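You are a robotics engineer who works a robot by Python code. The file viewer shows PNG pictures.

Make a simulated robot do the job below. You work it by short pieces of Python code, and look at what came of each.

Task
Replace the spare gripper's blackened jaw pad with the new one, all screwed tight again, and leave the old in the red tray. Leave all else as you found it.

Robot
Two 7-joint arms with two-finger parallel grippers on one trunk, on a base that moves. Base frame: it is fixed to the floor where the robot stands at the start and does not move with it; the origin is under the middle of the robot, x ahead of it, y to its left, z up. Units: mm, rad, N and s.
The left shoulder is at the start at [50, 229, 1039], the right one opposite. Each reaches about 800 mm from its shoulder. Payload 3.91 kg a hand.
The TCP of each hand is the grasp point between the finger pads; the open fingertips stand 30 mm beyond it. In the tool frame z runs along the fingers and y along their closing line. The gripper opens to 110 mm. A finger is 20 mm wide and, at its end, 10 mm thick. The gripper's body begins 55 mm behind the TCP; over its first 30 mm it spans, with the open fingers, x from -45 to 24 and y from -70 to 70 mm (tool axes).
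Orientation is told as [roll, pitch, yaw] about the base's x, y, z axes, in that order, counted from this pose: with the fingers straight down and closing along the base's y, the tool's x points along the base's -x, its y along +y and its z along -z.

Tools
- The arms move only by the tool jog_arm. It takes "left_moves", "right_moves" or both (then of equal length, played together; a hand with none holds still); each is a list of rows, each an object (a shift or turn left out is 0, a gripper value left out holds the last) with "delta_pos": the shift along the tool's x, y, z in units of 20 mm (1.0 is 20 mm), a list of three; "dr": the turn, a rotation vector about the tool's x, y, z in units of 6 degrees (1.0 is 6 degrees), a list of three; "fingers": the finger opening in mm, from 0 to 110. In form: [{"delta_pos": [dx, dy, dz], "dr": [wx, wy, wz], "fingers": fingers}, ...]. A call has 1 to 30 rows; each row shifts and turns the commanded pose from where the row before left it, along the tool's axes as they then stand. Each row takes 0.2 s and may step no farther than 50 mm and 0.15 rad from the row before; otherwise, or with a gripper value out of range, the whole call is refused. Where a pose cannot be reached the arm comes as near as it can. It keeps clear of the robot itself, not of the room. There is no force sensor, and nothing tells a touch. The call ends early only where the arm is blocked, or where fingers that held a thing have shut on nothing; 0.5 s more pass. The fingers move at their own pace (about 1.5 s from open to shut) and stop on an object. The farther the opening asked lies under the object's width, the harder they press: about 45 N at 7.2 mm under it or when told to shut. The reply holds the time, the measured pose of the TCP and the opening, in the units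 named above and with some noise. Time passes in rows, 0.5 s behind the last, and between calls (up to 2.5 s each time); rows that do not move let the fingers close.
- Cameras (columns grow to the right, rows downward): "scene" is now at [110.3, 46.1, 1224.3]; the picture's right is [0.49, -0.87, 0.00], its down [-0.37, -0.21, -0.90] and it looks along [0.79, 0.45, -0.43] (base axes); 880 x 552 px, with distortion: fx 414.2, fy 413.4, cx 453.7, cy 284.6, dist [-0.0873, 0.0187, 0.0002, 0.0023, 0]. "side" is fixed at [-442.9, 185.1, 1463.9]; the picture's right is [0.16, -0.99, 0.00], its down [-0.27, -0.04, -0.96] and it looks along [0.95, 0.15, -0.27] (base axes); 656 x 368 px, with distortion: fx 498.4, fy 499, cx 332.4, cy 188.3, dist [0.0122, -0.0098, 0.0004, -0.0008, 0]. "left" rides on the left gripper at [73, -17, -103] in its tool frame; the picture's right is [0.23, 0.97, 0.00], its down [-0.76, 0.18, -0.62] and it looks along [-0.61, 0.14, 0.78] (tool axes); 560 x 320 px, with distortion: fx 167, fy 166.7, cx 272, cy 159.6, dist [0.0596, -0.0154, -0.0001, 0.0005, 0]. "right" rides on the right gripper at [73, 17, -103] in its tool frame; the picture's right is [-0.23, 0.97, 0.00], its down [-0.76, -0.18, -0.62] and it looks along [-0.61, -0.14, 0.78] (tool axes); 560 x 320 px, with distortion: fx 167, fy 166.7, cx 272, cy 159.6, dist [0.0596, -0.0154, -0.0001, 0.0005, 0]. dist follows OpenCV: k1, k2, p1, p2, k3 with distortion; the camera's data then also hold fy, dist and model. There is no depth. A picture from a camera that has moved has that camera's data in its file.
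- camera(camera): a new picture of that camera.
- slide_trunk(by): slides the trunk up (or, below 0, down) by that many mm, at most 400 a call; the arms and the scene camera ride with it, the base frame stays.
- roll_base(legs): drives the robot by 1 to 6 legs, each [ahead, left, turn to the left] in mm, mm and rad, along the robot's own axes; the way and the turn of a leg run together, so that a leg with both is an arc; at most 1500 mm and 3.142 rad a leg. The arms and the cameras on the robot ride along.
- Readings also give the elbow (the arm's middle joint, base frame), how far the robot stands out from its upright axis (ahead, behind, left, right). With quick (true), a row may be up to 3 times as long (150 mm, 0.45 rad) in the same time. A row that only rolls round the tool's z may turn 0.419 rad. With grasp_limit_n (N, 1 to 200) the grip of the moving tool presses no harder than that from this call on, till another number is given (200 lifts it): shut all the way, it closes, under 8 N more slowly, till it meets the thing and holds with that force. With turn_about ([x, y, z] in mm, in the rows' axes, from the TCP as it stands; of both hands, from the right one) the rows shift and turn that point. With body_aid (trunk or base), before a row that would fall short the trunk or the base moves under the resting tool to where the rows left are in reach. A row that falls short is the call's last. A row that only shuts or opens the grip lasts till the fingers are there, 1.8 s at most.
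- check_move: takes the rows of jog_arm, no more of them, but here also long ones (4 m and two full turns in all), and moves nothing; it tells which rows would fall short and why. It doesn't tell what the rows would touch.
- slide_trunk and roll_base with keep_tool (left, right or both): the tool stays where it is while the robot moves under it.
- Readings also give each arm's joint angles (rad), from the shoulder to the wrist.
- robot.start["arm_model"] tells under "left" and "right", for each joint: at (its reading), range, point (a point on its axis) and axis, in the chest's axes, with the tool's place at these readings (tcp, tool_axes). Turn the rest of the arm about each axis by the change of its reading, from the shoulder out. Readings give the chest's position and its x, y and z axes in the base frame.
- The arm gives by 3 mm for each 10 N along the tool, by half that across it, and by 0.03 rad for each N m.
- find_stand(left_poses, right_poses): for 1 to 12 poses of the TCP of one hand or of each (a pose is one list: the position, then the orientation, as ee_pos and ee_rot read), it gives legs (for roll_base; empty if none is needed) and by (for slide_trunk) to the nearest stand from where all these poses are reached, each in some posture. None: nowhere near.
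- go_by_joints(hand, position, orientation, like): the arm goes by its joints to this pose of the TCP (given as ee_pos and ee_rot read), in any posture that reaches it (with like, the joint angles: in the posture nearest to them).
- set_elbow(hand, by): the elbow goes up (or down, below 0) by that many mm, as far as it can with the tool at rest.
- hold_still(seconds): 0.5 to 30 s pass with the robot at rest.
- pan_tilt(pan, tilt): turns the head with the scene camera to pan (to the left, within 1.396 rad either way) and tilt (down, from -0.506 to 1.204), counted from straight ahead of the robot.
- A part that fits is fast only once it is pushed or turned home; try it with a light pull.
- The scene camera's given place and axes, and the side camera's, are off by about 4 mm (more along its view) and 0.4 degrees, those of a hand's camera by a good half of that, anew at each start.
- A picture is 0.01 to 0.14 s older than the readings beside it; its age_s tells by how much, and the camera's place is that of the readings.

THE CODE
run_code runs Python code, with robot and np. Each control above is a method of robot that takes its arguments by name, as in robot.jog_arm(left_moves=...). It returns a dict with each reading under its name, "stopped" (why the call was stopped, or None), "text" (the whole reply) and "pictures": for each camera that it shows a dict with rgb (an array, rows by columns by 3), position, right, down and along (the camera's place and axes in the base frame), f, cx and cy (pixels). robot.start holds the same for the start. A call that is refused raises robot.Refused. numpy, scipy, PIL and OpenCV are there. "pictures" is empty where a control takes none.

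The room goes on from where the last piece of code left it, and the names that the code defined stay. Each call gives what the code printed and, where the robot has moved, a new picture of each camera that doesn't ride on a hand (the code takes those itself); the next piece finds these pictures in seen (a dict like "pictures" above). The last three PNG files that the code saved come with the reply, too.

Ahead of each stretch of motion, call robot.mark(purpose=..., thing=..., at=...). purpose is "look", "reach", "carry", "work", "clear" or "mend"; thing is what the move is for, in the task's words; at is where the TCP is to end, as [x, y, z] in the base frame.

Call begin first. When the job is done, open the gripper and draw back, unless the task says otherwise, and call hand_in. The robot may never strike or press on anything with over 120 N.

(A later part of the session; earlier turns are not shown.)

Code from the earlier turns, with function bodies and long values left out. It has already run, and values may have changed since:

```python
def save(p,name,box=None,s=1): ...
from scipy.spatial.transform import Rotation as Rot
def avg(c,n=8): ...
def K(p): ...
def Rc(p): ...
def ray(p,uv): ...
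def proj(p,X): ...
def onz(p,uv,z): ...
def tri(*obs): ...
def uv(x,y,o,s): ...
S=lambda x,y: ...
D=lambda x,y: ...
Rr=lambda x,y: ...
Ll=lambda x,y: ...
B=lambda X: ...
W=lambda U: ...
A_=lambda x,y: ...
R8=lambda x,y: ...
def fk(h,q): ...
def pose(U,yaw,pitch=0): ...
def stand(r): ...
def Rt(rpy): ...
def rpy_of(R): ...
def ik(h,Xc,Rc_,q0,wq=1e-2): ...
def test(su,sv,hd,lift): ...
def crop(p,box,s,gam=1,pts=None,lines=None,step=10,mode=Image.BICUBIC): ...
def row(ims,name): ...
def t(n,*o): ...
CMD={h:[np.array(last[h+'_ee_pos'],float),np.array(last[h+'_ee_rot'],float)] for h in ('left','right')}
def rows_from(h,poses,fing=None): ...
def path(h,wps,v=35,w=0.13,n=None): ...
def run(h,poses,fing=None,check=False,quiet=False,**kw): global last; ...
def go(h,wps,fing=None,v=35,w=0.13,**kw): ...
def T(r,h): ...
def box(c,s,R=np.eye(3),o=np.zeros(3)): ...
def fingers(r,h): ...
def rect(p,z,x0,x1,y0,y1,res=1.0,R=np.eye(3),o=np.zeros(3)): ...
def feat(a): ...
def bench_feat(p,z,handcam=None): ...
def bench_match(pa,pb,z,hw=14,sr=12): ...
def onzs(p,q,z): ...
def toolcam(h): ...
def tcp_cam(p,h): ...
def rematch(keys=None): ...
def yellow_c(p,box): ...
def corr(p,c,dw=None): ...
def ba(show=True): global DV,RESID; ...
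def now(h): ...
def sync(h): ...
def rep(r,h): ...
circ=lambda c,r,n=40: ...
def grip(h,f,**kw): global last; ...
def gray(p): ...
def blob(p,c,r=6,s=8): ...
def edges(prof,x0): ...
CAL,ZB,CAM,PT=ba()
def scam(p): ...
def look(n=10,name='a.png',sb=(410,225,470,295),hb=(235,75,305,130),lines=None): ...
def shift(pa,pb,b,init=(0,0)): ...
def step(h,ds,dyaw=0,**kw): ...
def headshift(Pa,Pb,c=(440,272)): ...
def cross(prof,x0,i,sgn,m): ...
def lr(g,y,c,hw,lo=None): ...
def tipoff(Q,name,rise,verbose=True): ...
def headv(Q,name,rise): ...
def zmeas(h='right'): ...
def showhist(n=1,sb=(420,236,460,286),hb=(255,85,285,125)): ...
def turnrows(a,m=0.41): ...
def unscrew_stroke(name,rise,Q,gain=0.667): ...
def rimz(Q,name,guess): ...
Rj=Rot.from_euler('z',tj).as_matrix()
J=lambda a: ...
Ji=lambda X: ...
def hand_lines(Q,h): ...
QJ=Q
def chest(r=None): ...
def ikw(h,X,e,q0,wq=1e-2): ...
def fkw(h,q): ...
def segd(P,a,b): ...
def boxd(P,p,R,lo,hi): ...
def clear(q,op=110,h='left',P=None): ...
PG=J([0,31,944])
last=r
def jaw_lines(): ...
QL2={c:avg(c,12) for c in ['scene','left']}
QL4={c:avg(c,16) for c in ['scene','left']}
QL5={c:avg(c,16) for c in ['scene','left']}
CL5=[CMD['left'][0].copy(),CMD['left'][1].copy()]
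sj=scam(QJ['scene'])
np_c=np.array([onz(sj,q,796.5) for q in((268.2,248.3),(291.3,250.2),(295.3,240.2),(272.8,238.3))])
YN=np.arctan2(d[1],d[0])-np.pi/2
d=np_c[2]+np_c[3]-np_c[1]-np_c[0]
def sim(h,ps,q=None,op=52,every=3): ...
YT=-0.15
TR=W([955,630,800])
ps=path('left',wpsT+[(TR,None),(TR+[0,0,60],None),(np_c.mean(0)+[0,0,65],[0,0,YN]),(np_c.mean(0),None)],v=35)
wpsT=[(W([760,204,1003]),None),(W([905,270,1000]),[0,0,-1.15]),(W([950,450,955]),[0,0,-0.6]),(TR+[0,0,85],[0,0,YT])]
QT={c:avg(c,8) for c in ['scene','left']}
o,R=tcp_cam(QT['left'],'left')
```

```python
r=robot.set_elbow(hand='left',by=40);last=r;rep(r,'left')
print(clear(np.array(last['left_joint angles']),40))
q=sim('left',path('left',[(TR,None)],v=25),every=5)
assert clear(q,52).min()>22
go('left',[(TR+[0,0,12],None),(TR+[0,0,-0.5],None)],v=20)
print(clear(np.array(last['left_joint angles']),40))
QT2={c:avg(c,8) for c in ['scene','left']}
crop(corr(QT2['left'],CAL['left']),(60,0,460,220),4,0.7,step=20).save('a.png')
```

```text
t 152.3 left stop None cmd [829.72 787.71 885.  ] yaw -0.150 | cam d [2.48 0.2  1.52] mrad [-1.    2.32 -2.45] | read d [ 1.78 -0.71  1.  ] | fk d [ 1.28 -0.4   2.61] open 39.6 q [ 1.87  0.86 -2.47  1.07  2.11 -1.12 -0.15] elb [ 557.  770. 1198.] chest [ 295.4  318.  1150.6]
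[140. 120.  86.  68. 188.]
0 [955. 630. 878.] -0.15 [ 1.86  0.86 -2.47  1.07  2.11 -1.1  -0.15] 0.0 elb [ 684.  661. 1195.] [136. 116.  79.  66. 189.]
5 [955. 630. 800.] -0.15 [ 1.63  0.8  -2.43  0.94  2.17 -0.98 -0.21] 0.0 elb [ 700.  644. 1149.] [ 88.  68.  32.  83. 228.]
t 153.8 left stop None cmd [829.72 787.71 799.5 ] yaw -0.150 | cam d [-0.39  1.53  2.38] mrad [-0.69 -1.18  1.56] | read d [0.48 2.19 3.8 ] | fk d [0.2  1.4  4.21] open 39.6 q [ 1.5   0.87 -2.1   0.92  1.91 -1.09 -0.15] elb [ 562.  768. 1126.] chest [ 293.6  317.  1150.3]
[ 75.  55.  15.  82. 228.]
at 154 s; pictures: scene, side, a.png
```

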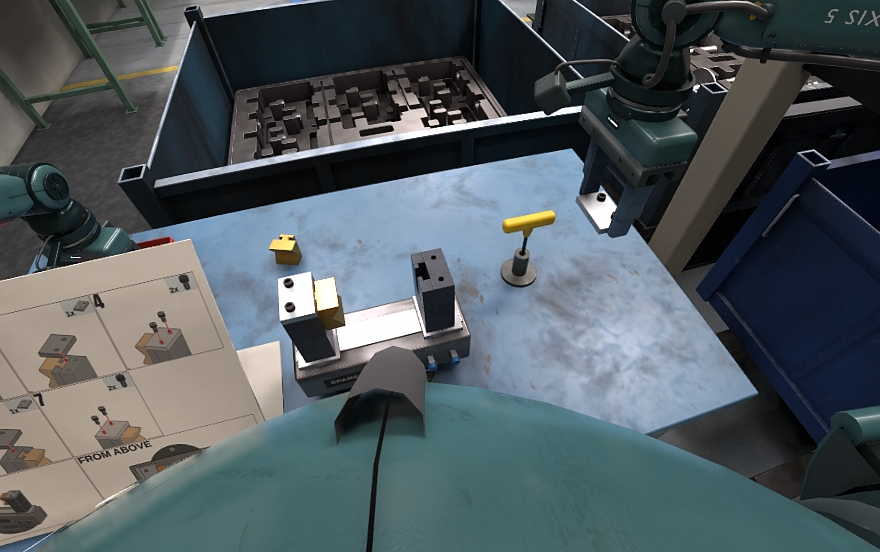

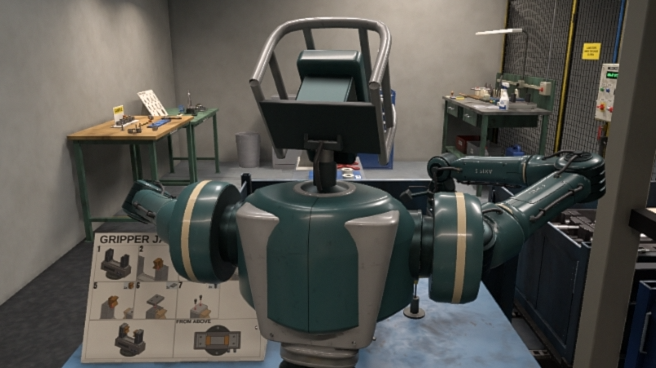

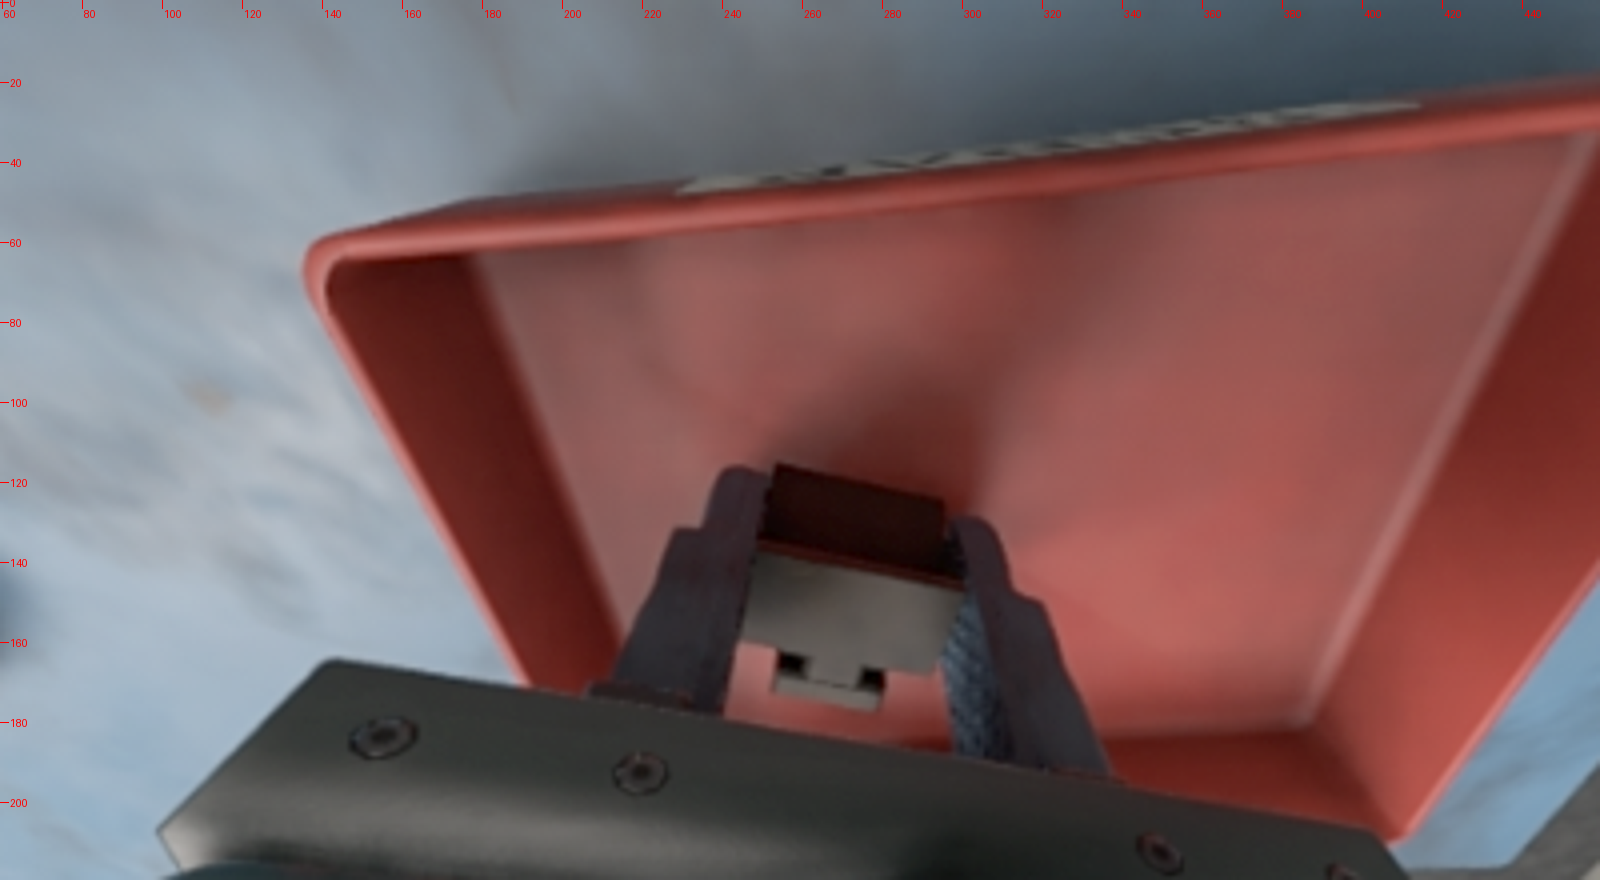

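```python
def cardshift(Q): return shift(QJ['scene'],Q['scene'],(20,290,200,400))-shift(QJ['scene'],Q['scene'],(270,268,345,360))
print('card',cardshift(QT2),cardshift(QT))
robot.mark(purpose='clear',thing='blackened jaw pad in the red tray',at=(TR+[0,0,65]).tolist())
grip('left',54)
YN=-0.215;Rn=Rot.from_euler('z',YN).as_matrix()
NG=np_c.mean(0)+Rn@[-2.2,0,0]
robot.mark(purpose='reach',thing='new jaw pad',at=NG.tolist())
go('left',[(TR+[0,0,45],None),(TR+[6,-30,68],None),(NG+[-5,25,68],[0,0,YN]),(NG+[-1,0,50],None)],58,v=35)
print(clear(np.array(last['left_joint angles']),58))
QN={c:avg(c,12) for c in ['scene','left']}
def pad_lines(o,R):
    Tt=np.array([[-20,39.8],[20,39.8],[20,17.8],[4.8,17.8],[4.8,11.6],[11.5,11.6],[11.5,5.7],[-11.5,5.7],[-11.5,11.6],[-4.8,11.6],[-4.8,17.8],[-20,17.8],[-20,39.8]])
    P_=np.c_[Tt[:,1]-31,Tt[:,0],np.zeros(len(Tt))]
    return [P_@R.T+o,(P_[:2]+[0,0,39.7])@R.T+o]
L=pad_lines(NG,Rt([0,0,YN]))
row([crop(corr(QN['left'],CAL['left']),(215,70,330,175),8,0.8,lines=L),crop(scam(QN['scene']),(240,200,320,280),8,0.8,lines=L)],'a.png')
save(QN['left'],'b.png',None,2)
o,R=tcp_cam(QL5['left'],'left');crop(corr(QL5['left'],CAL['left']),(215,95,325,195),9,0.6,lines=pad_lines(o,R)).save('c.png')
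```

```text
card [0.22 0.01] [0.03 0.04]
t 154.7 left stop None cmd [829.72 787.71 799.5 ] yaw -0.150 | cam d [ 0.96  1.31 -1.53] mrad [0.96 0.41 0.37] | read d [1.88 1.59 0.9 ] | fk d [ 1.67  0.26 -0.91] open 53.4 q [ 1.49  0.86 -2.1   0.92  1.91 -1.08 -0.16] elb [ 558.  769. 1122.] chest [ 295.7  317.  1149.8]
t 157.5 left stop None cmd [882.78 536.8  846.5 ] yaw -0.215 | cam d [-0.86 -1.03  1.81] mrad [0.83 1.16 4.72] | read d [-1.58 -1.7   2.6 ] | fk d [-0.74 -1.63  1.63] open 57.9 q [ 1.6   0.46 -2.06  1.06  1.84 -1.18  0.34] elb [ 635.  666. 1150.] chest [ 295.8  317.1 1149.7]
[ 74.  54.  62.  79. 217.]
at 158 s; pictures: scene, side, a.png, b.png, c.png
```

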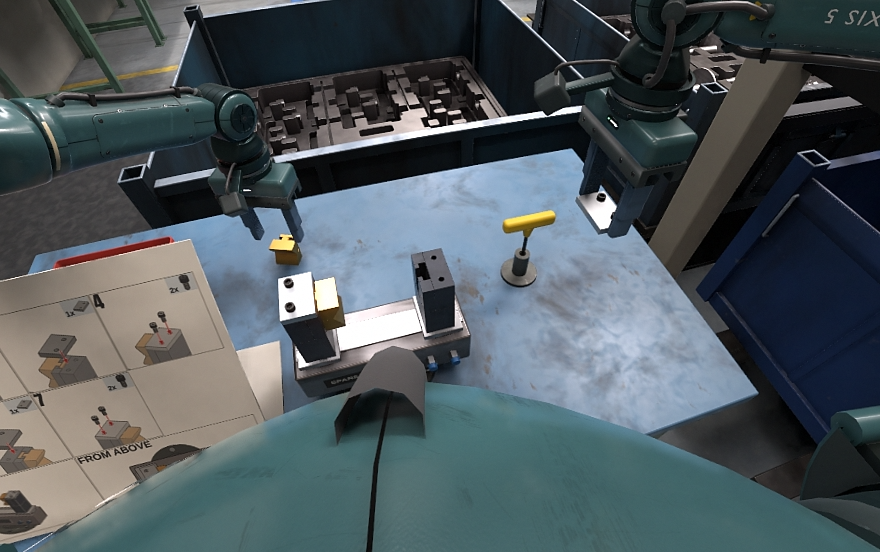

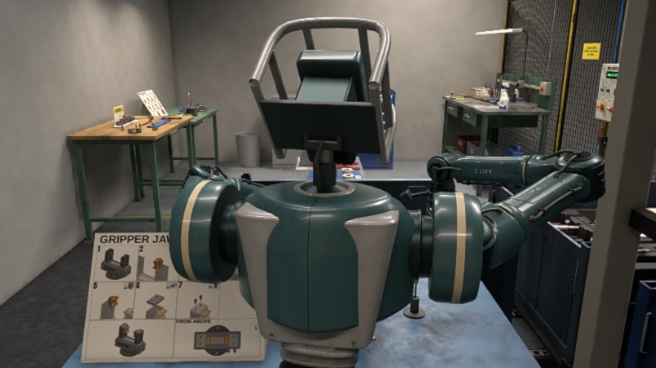

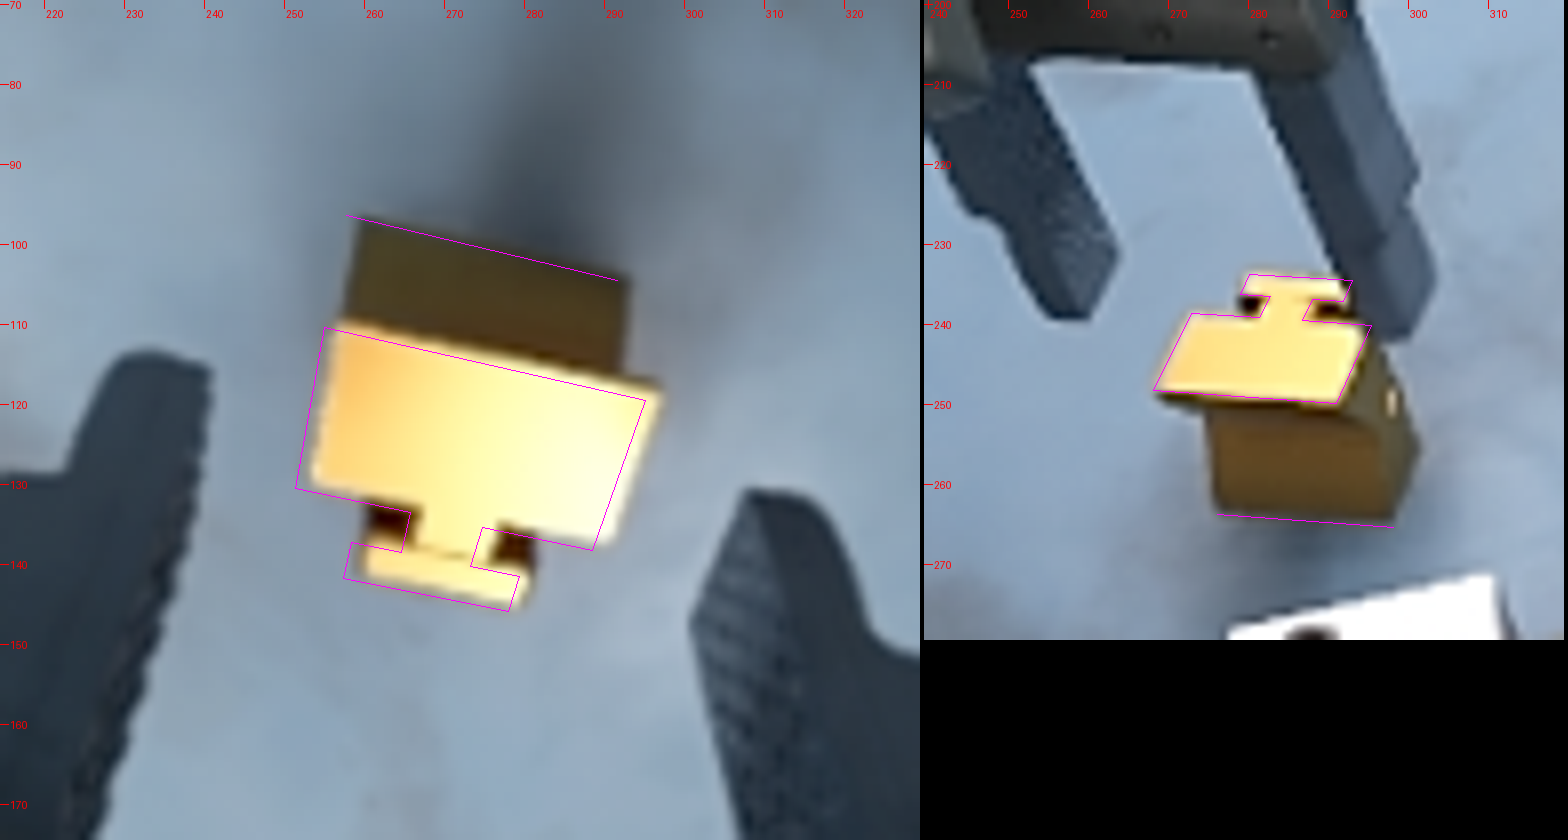

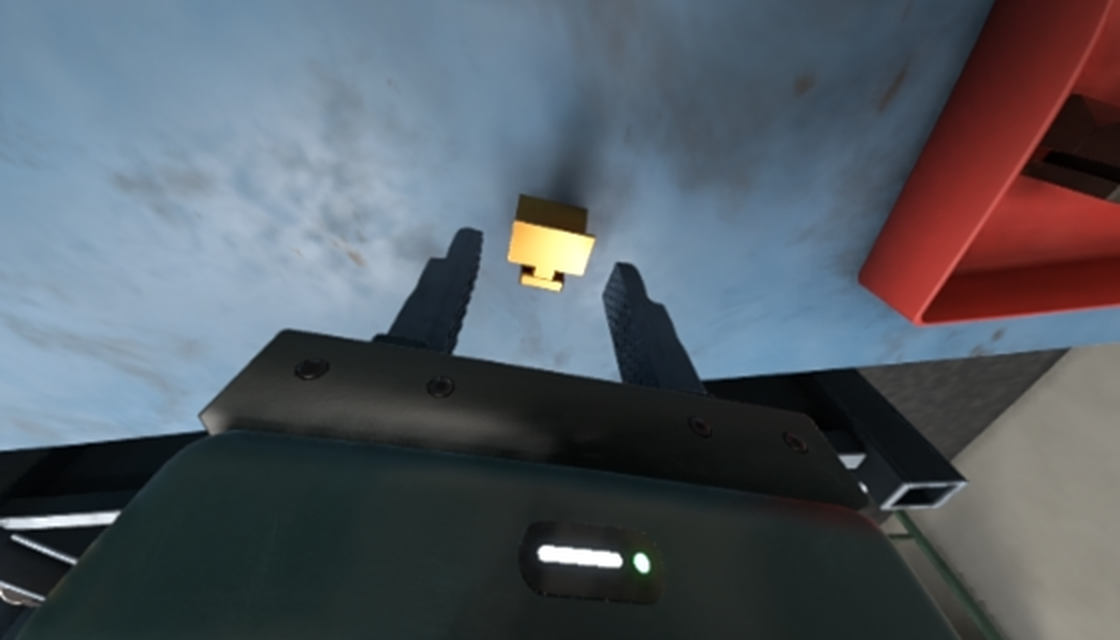

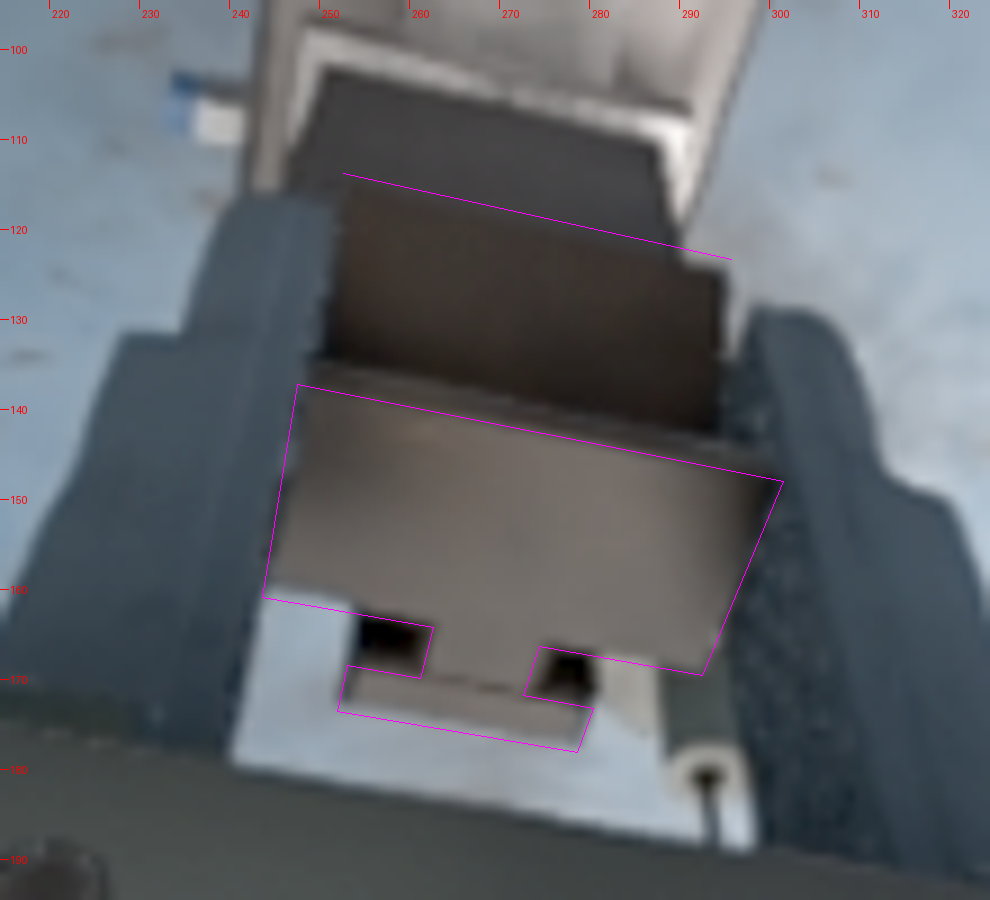

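```python
lc=corr(QN['left'],CAL['left']);o,R=tcp_cam(QN['left'],'left')
c=np.array([onz(lc,q,796.5) for q in((297.2,118.2),(256.7,109.7),(253.3,129.8),(290.7,137.2))]);d=c[0]+c[3]-c[1]-c[2];yn=np.arctan2(d[1],d[0])-np.pi/2;d2=c[2]+c[3]-c[1]-c[0]
print(c,[np.linalg.norm(c[i]-c[i-1]) for i in range(4)],yn,np.arctan2(d2[1],d2[0]))
g=c.mean(0)+Rn@[-2.2,0,0];dd=g-o;print(dd)
tg=CMD['left'][0]+dd;tg[2]=796.0
go('left',[([tg[0],tg[1],828],[0,0,-0.222]),(tg,None)],50,v=16)
print(clear(np.array(last['left_joint angles']),50))
QN1={c:avg(c,8) for c in ['left']}
grip('left',0)
QN2={c:avg(c,12) for c in ['scene','left']};print('card',cardshift(QN2))
ims=[]
for q in (QN1,QN2):
    o,R=tcp_cam(q['left'],'left');ims.append(crop(corr(q['left'],CAL['left']),(230,100,315,190),9,0.8,lines=pad_lines(o,R)))
row(ims,'a.png')
```

```text
[[877.97 559.98 796.5 ]
 [870.19 520.74 796.5 ]
 [891.52 516.43 796.5 ]
 [899.5  555.61 796.5 ]] [np.float64(21.969960270825), np.float64(40.00447987931935), np.float64(21.756752980473944), np.float64(39.98358247941126)] -0.1981471928983145 -0.19996750751320697
[  0.72   2.89 -51.81]
t 158.9 left stop None cmd [883.51 539.69 796.  ] yaw -0.222 | cam d [ 0.44 -0.97 -0.37] mrad [0.5  0.97 3.39] | read d [ 0.99 -1.89  0.2 ] | fk d [ 0.87 -2.77  0.61] open 49.9 q [ 1.5   0.41 -2.08  0.95  1.84 -1.1   0.28] elb [ 638.  652. 1117.] chest [ 295.8  317.1 1149.5]
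[ 44.  24.  31.  96. 243.]
t 159.7 left stop None cmd [883.51 539.69 796.  ] yaw -0.222 | cam d [0.57 0.5  0.92] mrad [ 1.52 -0.27  3.02] | read d [ 0.39 -0.39 -0.4 ] | fk d [ 1.3  -1.93  1.12] open 39.9 q [ 1.5   0.41 -2.08  0.95  1.84 -1.1   0.28] elb [ 638.  652. 1117.] chest [ 295.7  317.1 1149.5]
card [-0.   -0.06]
at 160 s; pictures: scene, side, a.png
```

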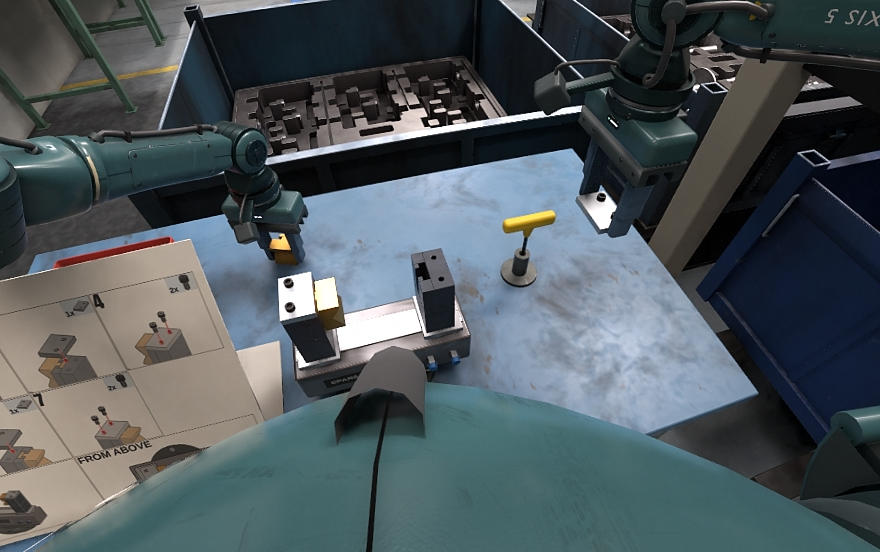

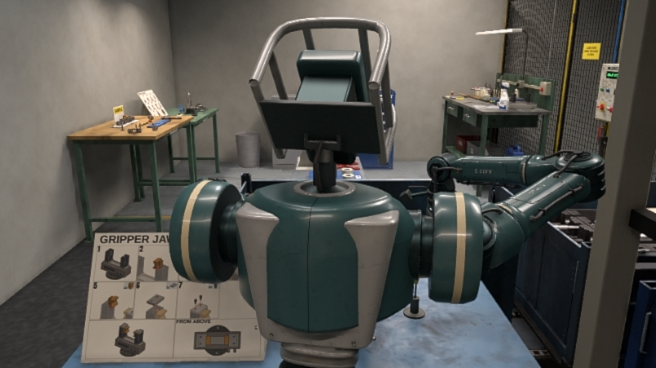

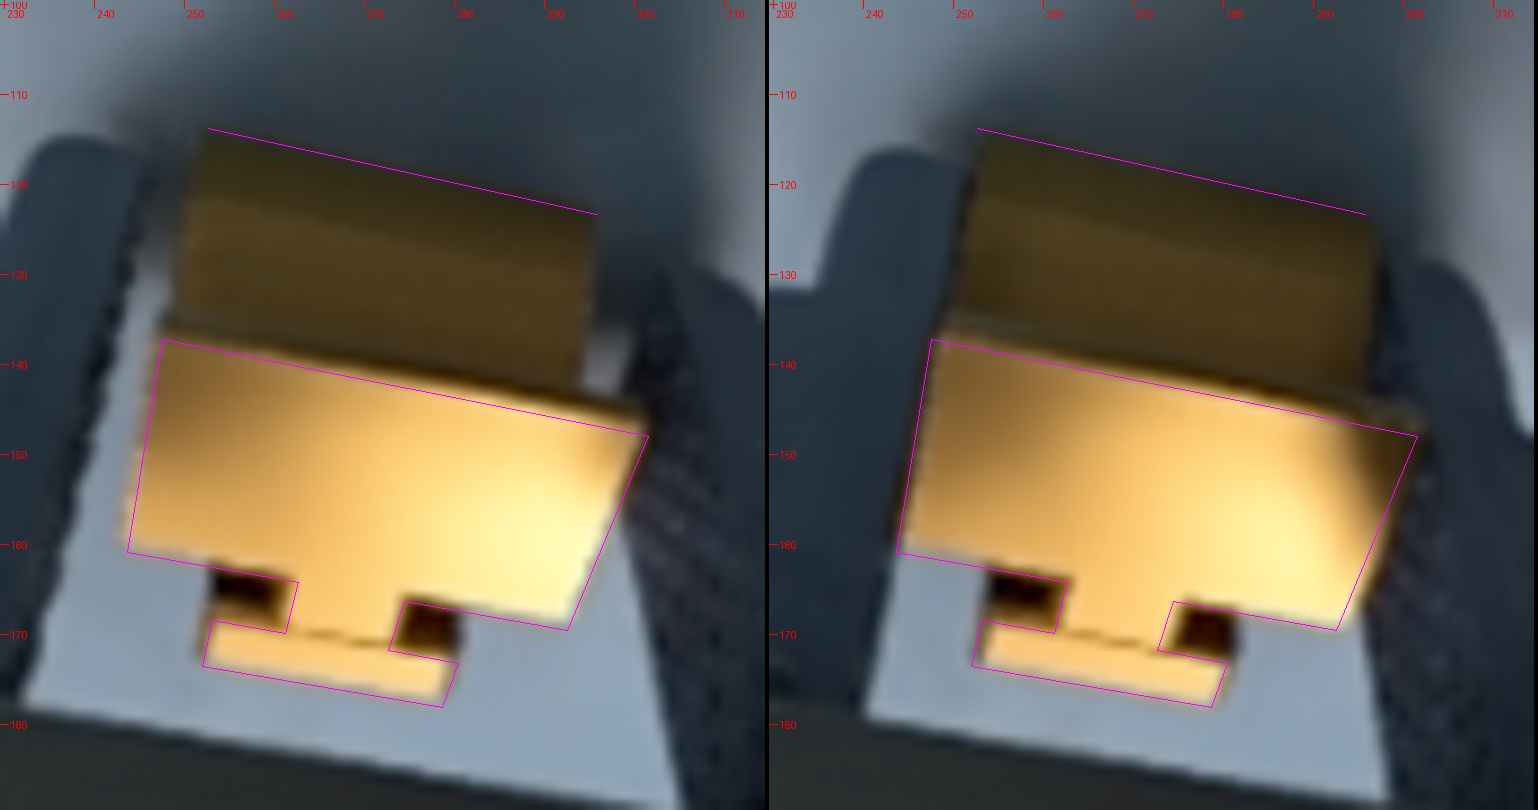

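```python
robot.mark(purpose='carry',thing='new jaw pad to the slot',at=PG.tolist())
wps=[(CMD['left'][0]+[0,0,50],None),(W([925,300,960]),[0,0,-0.8]),(W([830,220,1010]),[0,0,-1.25]),(CL5[0]+[6,1,20],CL5[1]),(CL5[0],None)]
ps=path('left',wps,v=35);sim('left',ps,every=5)
run('left',ps)
QI={c:avg(c,16) for c in ['scene','left']}
row([crop(q['scene'],(380,225,460,315),10,0.6) for q in(QL5,QI)],'a.png')
row([crop(q['left'],(215,85,325,195),7,0.6) for q in(QL5,QI)],'b.png')
def cmpL(A,Bq):
    jw=shift(A['scene'],Bq['scene'],(430,270,460,300));print('jaw',jw,'finger',shift(A['scene'],Bq['scene'],(390,275,410,298))-jw,'body',shift(A['scene'],Bq['scene'],(372,235,392,265))-jw,'hand: jaw foot',shift(A['left'],Bq['left'],(232,85,305,110)),'pad',shift(A['left'],Bq['left'],(252,161,283,173)))
cmpL(QL5,QI)
```

```text
0 [964. 376. 806.] -0.22 [ 1.52  0.43 -2.08  0.98  1.84 -1.11  0.29] 0.0 elb [ 743.  533. 1124.] [ 50.  30.  37.  91. 238.]
5 [946. 338. 923.] -0.53 [ 1.74  0.45 -2.02  1.19  1.86 -1.29  0.14] 0.0 elb [ 739.  542. 1190.] [116.  96. 107.  67. 174.]
10 [ 872.  245. 1000.] -1.11 [ 1.88  0.35 -1.91  1.4   1.9  -1.4  -0.13] 0.0 elb [ 736.  509. 1233.] [156. 139. 150.  88. 165.]
15 [ 734.  204. 1010.] -1.39 [ 1.96  0.31 -1.84  1.82  1.9  -1.35  0.04] 0.0 elb [ 728.  499. 1259.] [180. 165. 167. 107. 180.]
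17 [725. 204. 990.] -1.4 [ 1.94  0.3  -1.86  1.86  1.86 -1.31  0.08] 0.0 elb [ 731.  496. 1252.] [173. 158. 155.  95. 180.]
t 163.8 left stop None cmd [677.7  328.28 990.3 ] yaw -1.396 | cam d [-0.06  0.86 -0.31] mrad [2.49 1.29 0.27] | read d [0.9  0.62 0.6 ] | fk d [ 1.51 -0.55 -0.27] open 39.9 q [ 1.94  0.3  -1.87  1.85  1.87 -1.31  0.08] elb [ 631.  618. 1254.] chest [ 295.9  317.1 1149.9]
jaw [-0.02 -0.14] finger [0.03 0.43] body [0.36 0.56] hand: jaw foot [ 0.28 -0.12] pad [0.03 0.12]
at 164 s; pictures: scene, side, a.png, b.png
```

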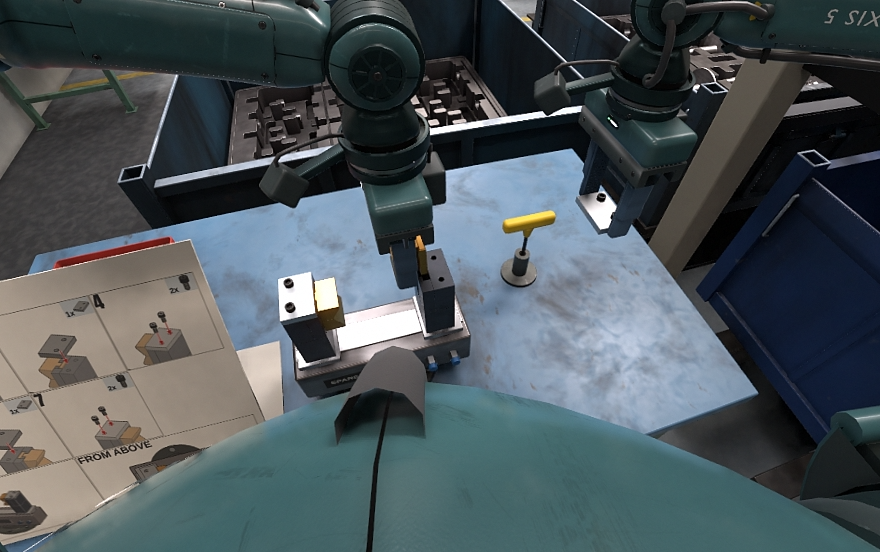

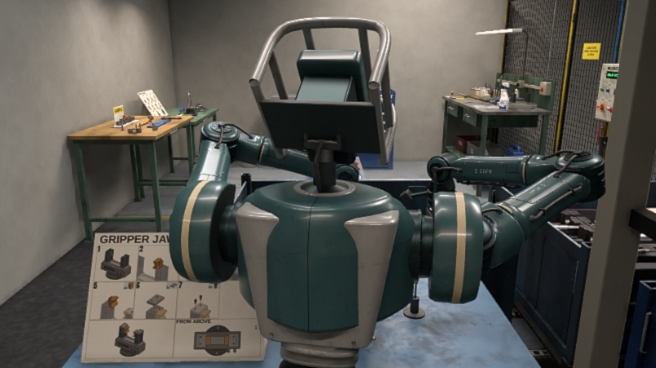

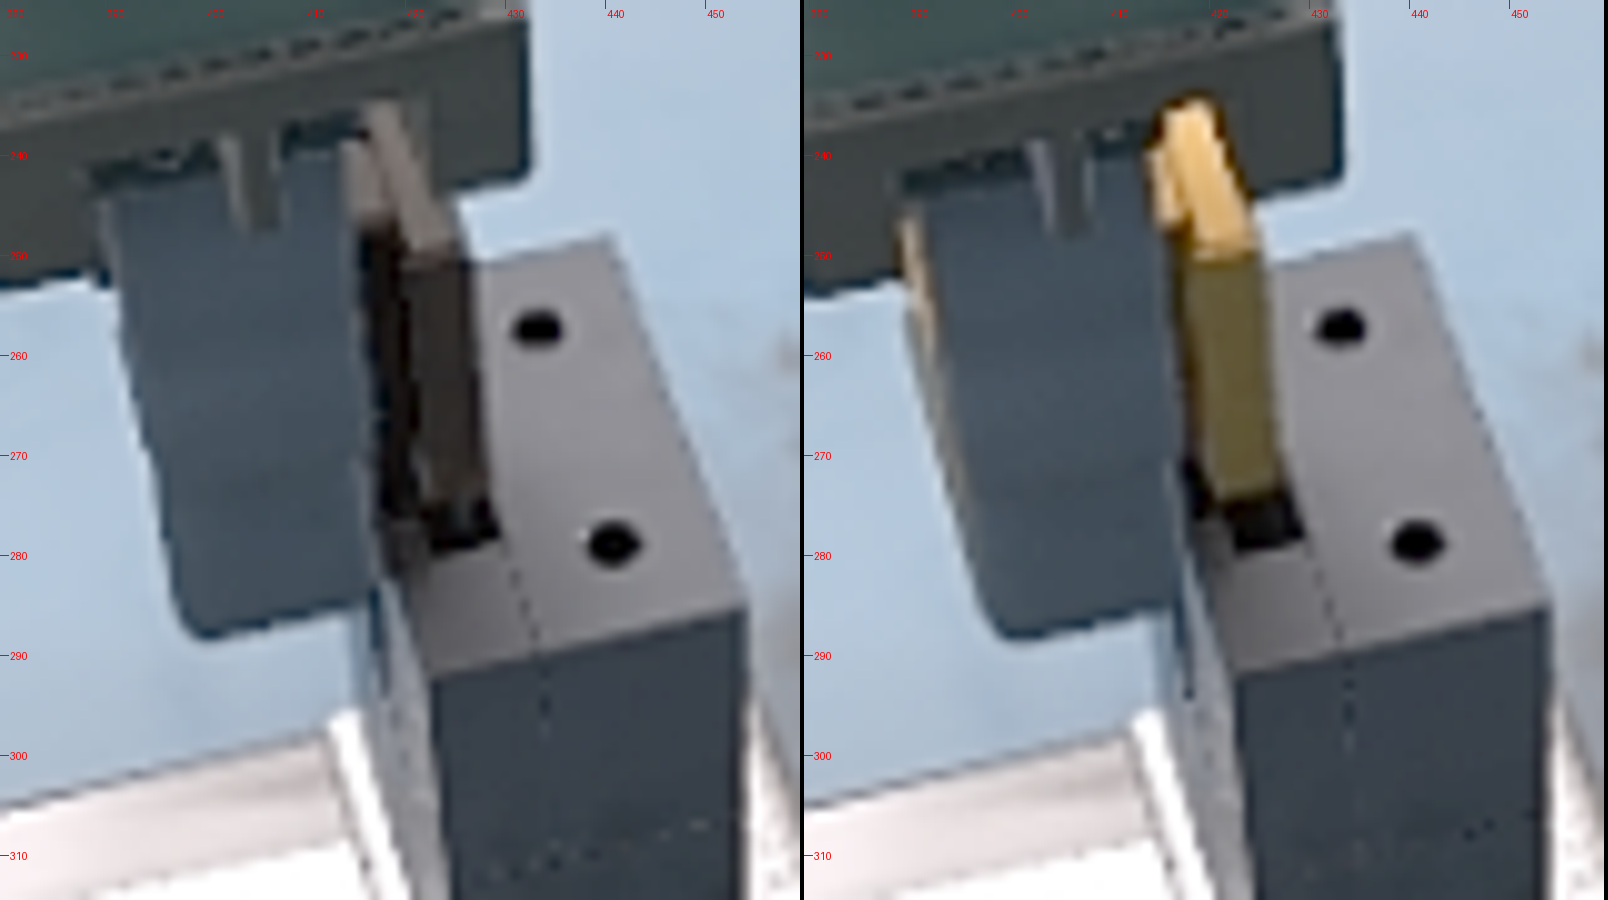

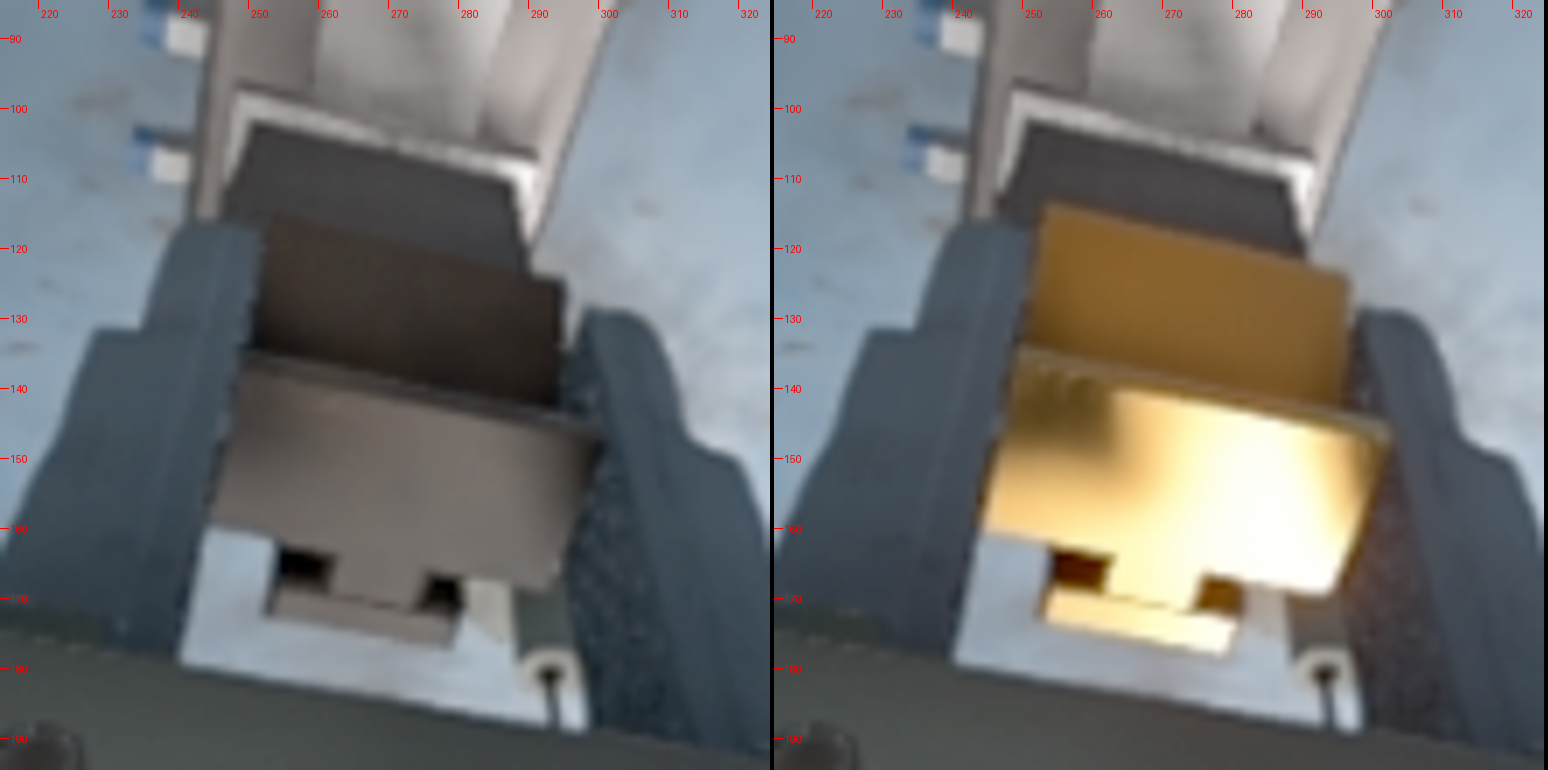

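```python
robot.mark(purpose='work',thing='new jaw pad, sliding it into the slot',at=PG.tolist())
d=Rj@[0.2,-0.7,0]
step('left',[(d[0],d[1],-2),(0,0,-2.5),(0,0,-2.5),(0,0,-2.5),(0,0,-2.5),(0,0,-2)])
QI2={c:avg(c,10) for c in ['scene','left']}
row([crop(q['scene'],(380,225,460,315),10,0.6) for q in(QL4,QI2)],'a.png')
row([crop(q['left'],(215,85,325,195),7,0.6) for q in(QL4,QI2)],'b.png')
cmpL(QL4,QI2);print(shift(QI['left'],QI2['left'],(252,161,283,173)))
```

```text
t 165.2 left stop None cmd [678.01 327.63 976.3 ] yaw -1.396 | cam d [ 0.53 -0.62  0.41] mrad [3.48 1.86 2.65] | read d [-0.51 -2.03 -0.8 ] | fk d [ 1.17 -1.34  0.66] open 39.9 q [ 1.92  0.29 -1.88  1.85  1.84 -1.29  0.09] elb [ 634.  612. 1247.] chest [ 295.9  317.1 1149.9]
jaw [-0.03 -0.14] finger [1.   1.73] body [2.32 2.56] hand: jaw foot [ 0.15 -0.4 ] pad [0.63 0.15]
[-0.12 -0.03]
at 165 s; pictures: scene, side, a.png, b.png
```

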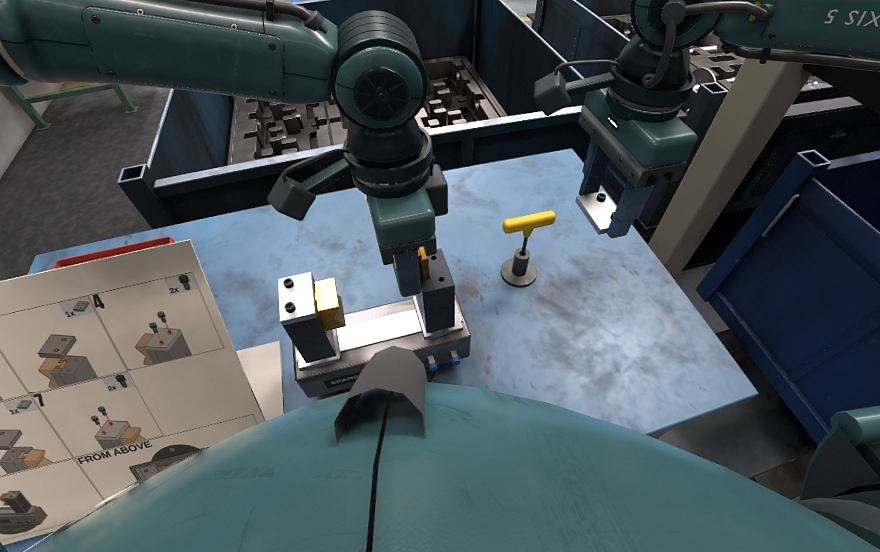

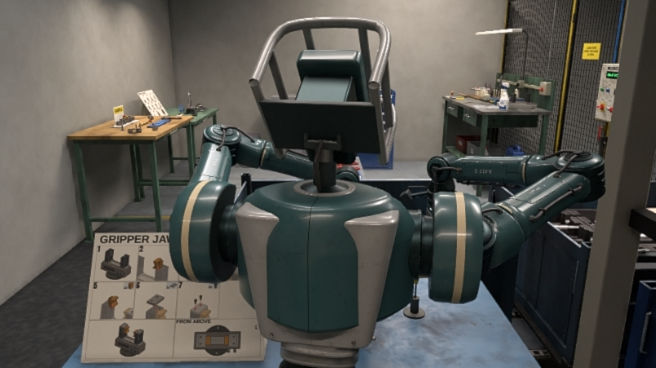

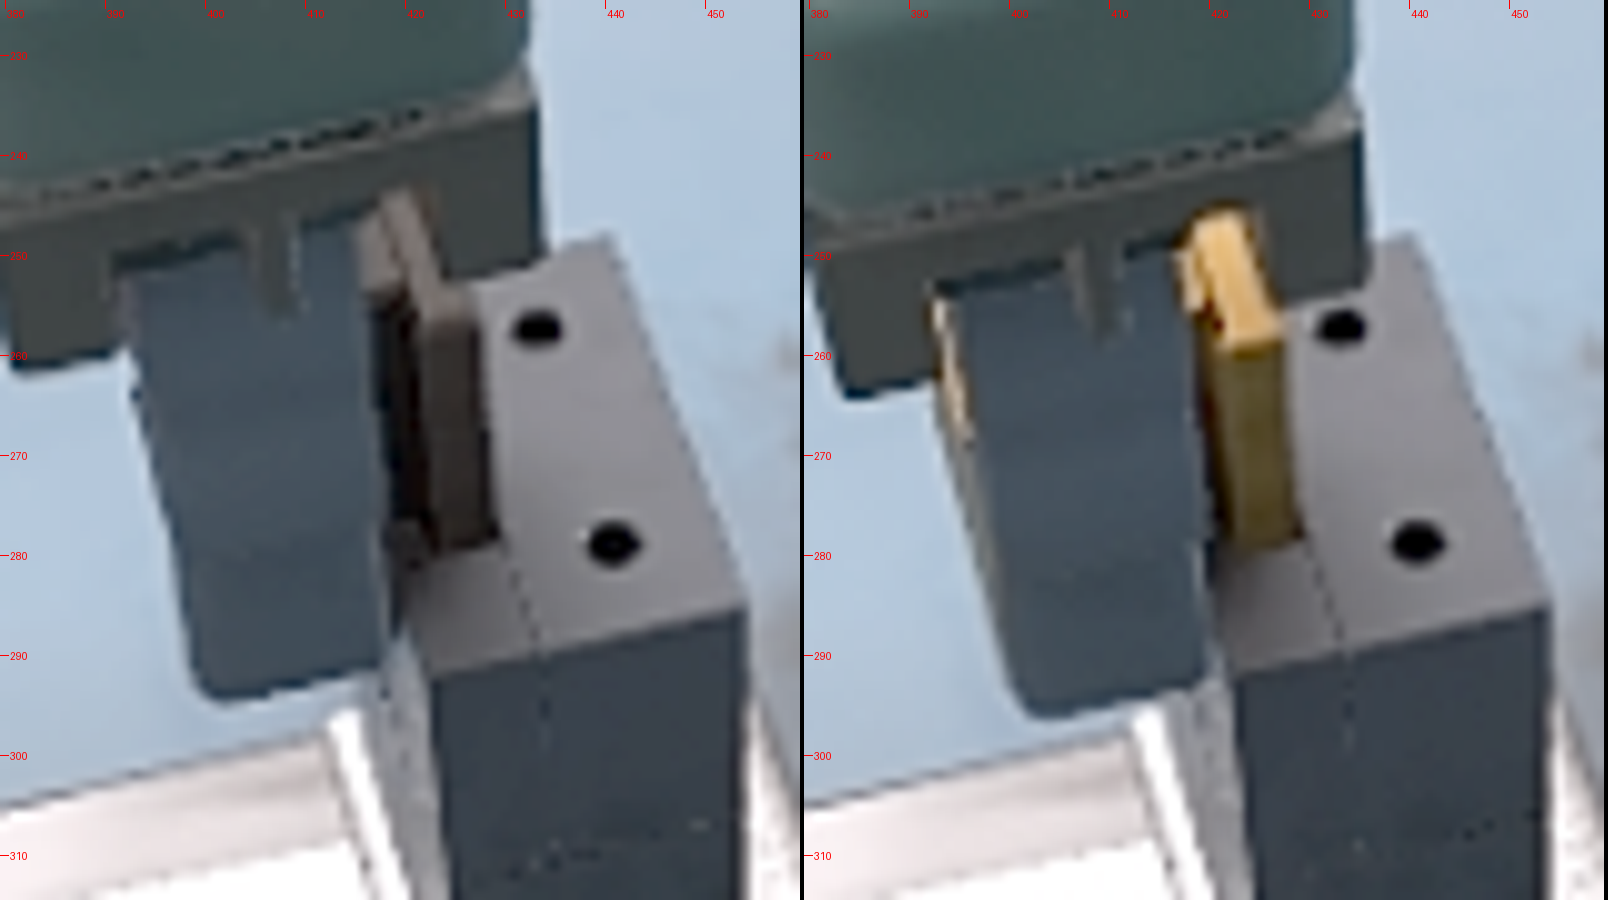

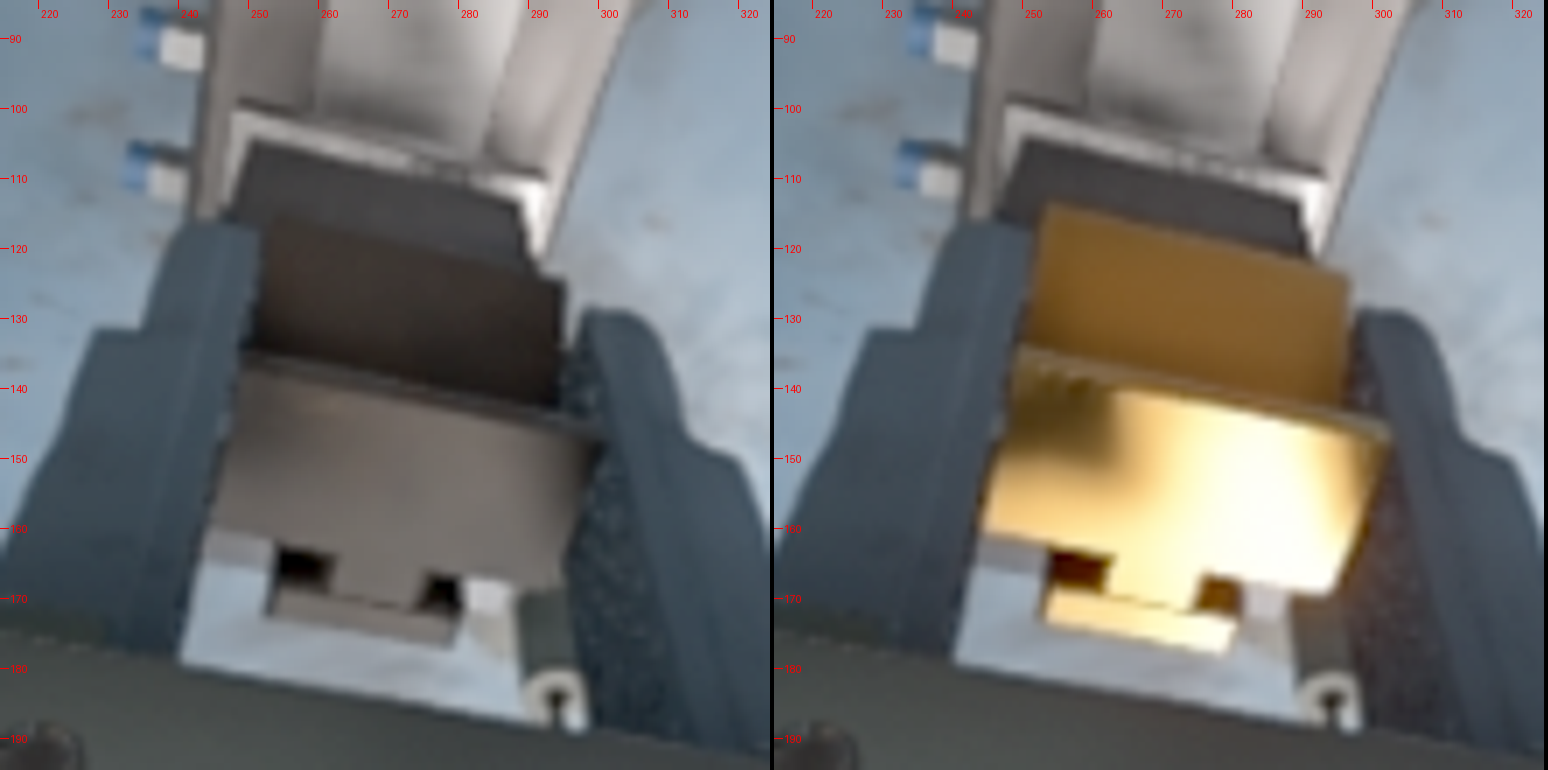

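```python
step('left',[(0,0.2,-3),(0,0.1,-5),(0,0,-5),(0,0,-5),(0,0,-5),(0,0,-4),(0,0,-4),(0,0,-3),(0,0,-2),(0,0,-2)])
QI3={c:avg(c,10) for c in ['scene','left']}
row([crop(q['scene'],(380,245,460,325),10,0.6) for q in(QL2,QI3)],'a.png')
row([crop(q['left'],(230,105,310,195),10,0.7) for q in(QL2,QI3)],'b.png')
```

```text
t 167.3 left stop None cmd [678.01 327.93 938.3 ] yaw -1.396 | cam d [ 0.22 -1.68  2.14] mrad [-0.92  0.77  2.34] | read d [ 0.09 -1.73  3.8 ] | fk d [ 1.39 -1.65  3.68] open 39.9 q [ 1.85  0.28 -1.93  1.85  1.76 -1.24  0.12] elb [ 640.  610. 1227.] chest [ 295.5  316.8 1150. ]
at 167 s; pictures: scene, side, a.png, b.png
```

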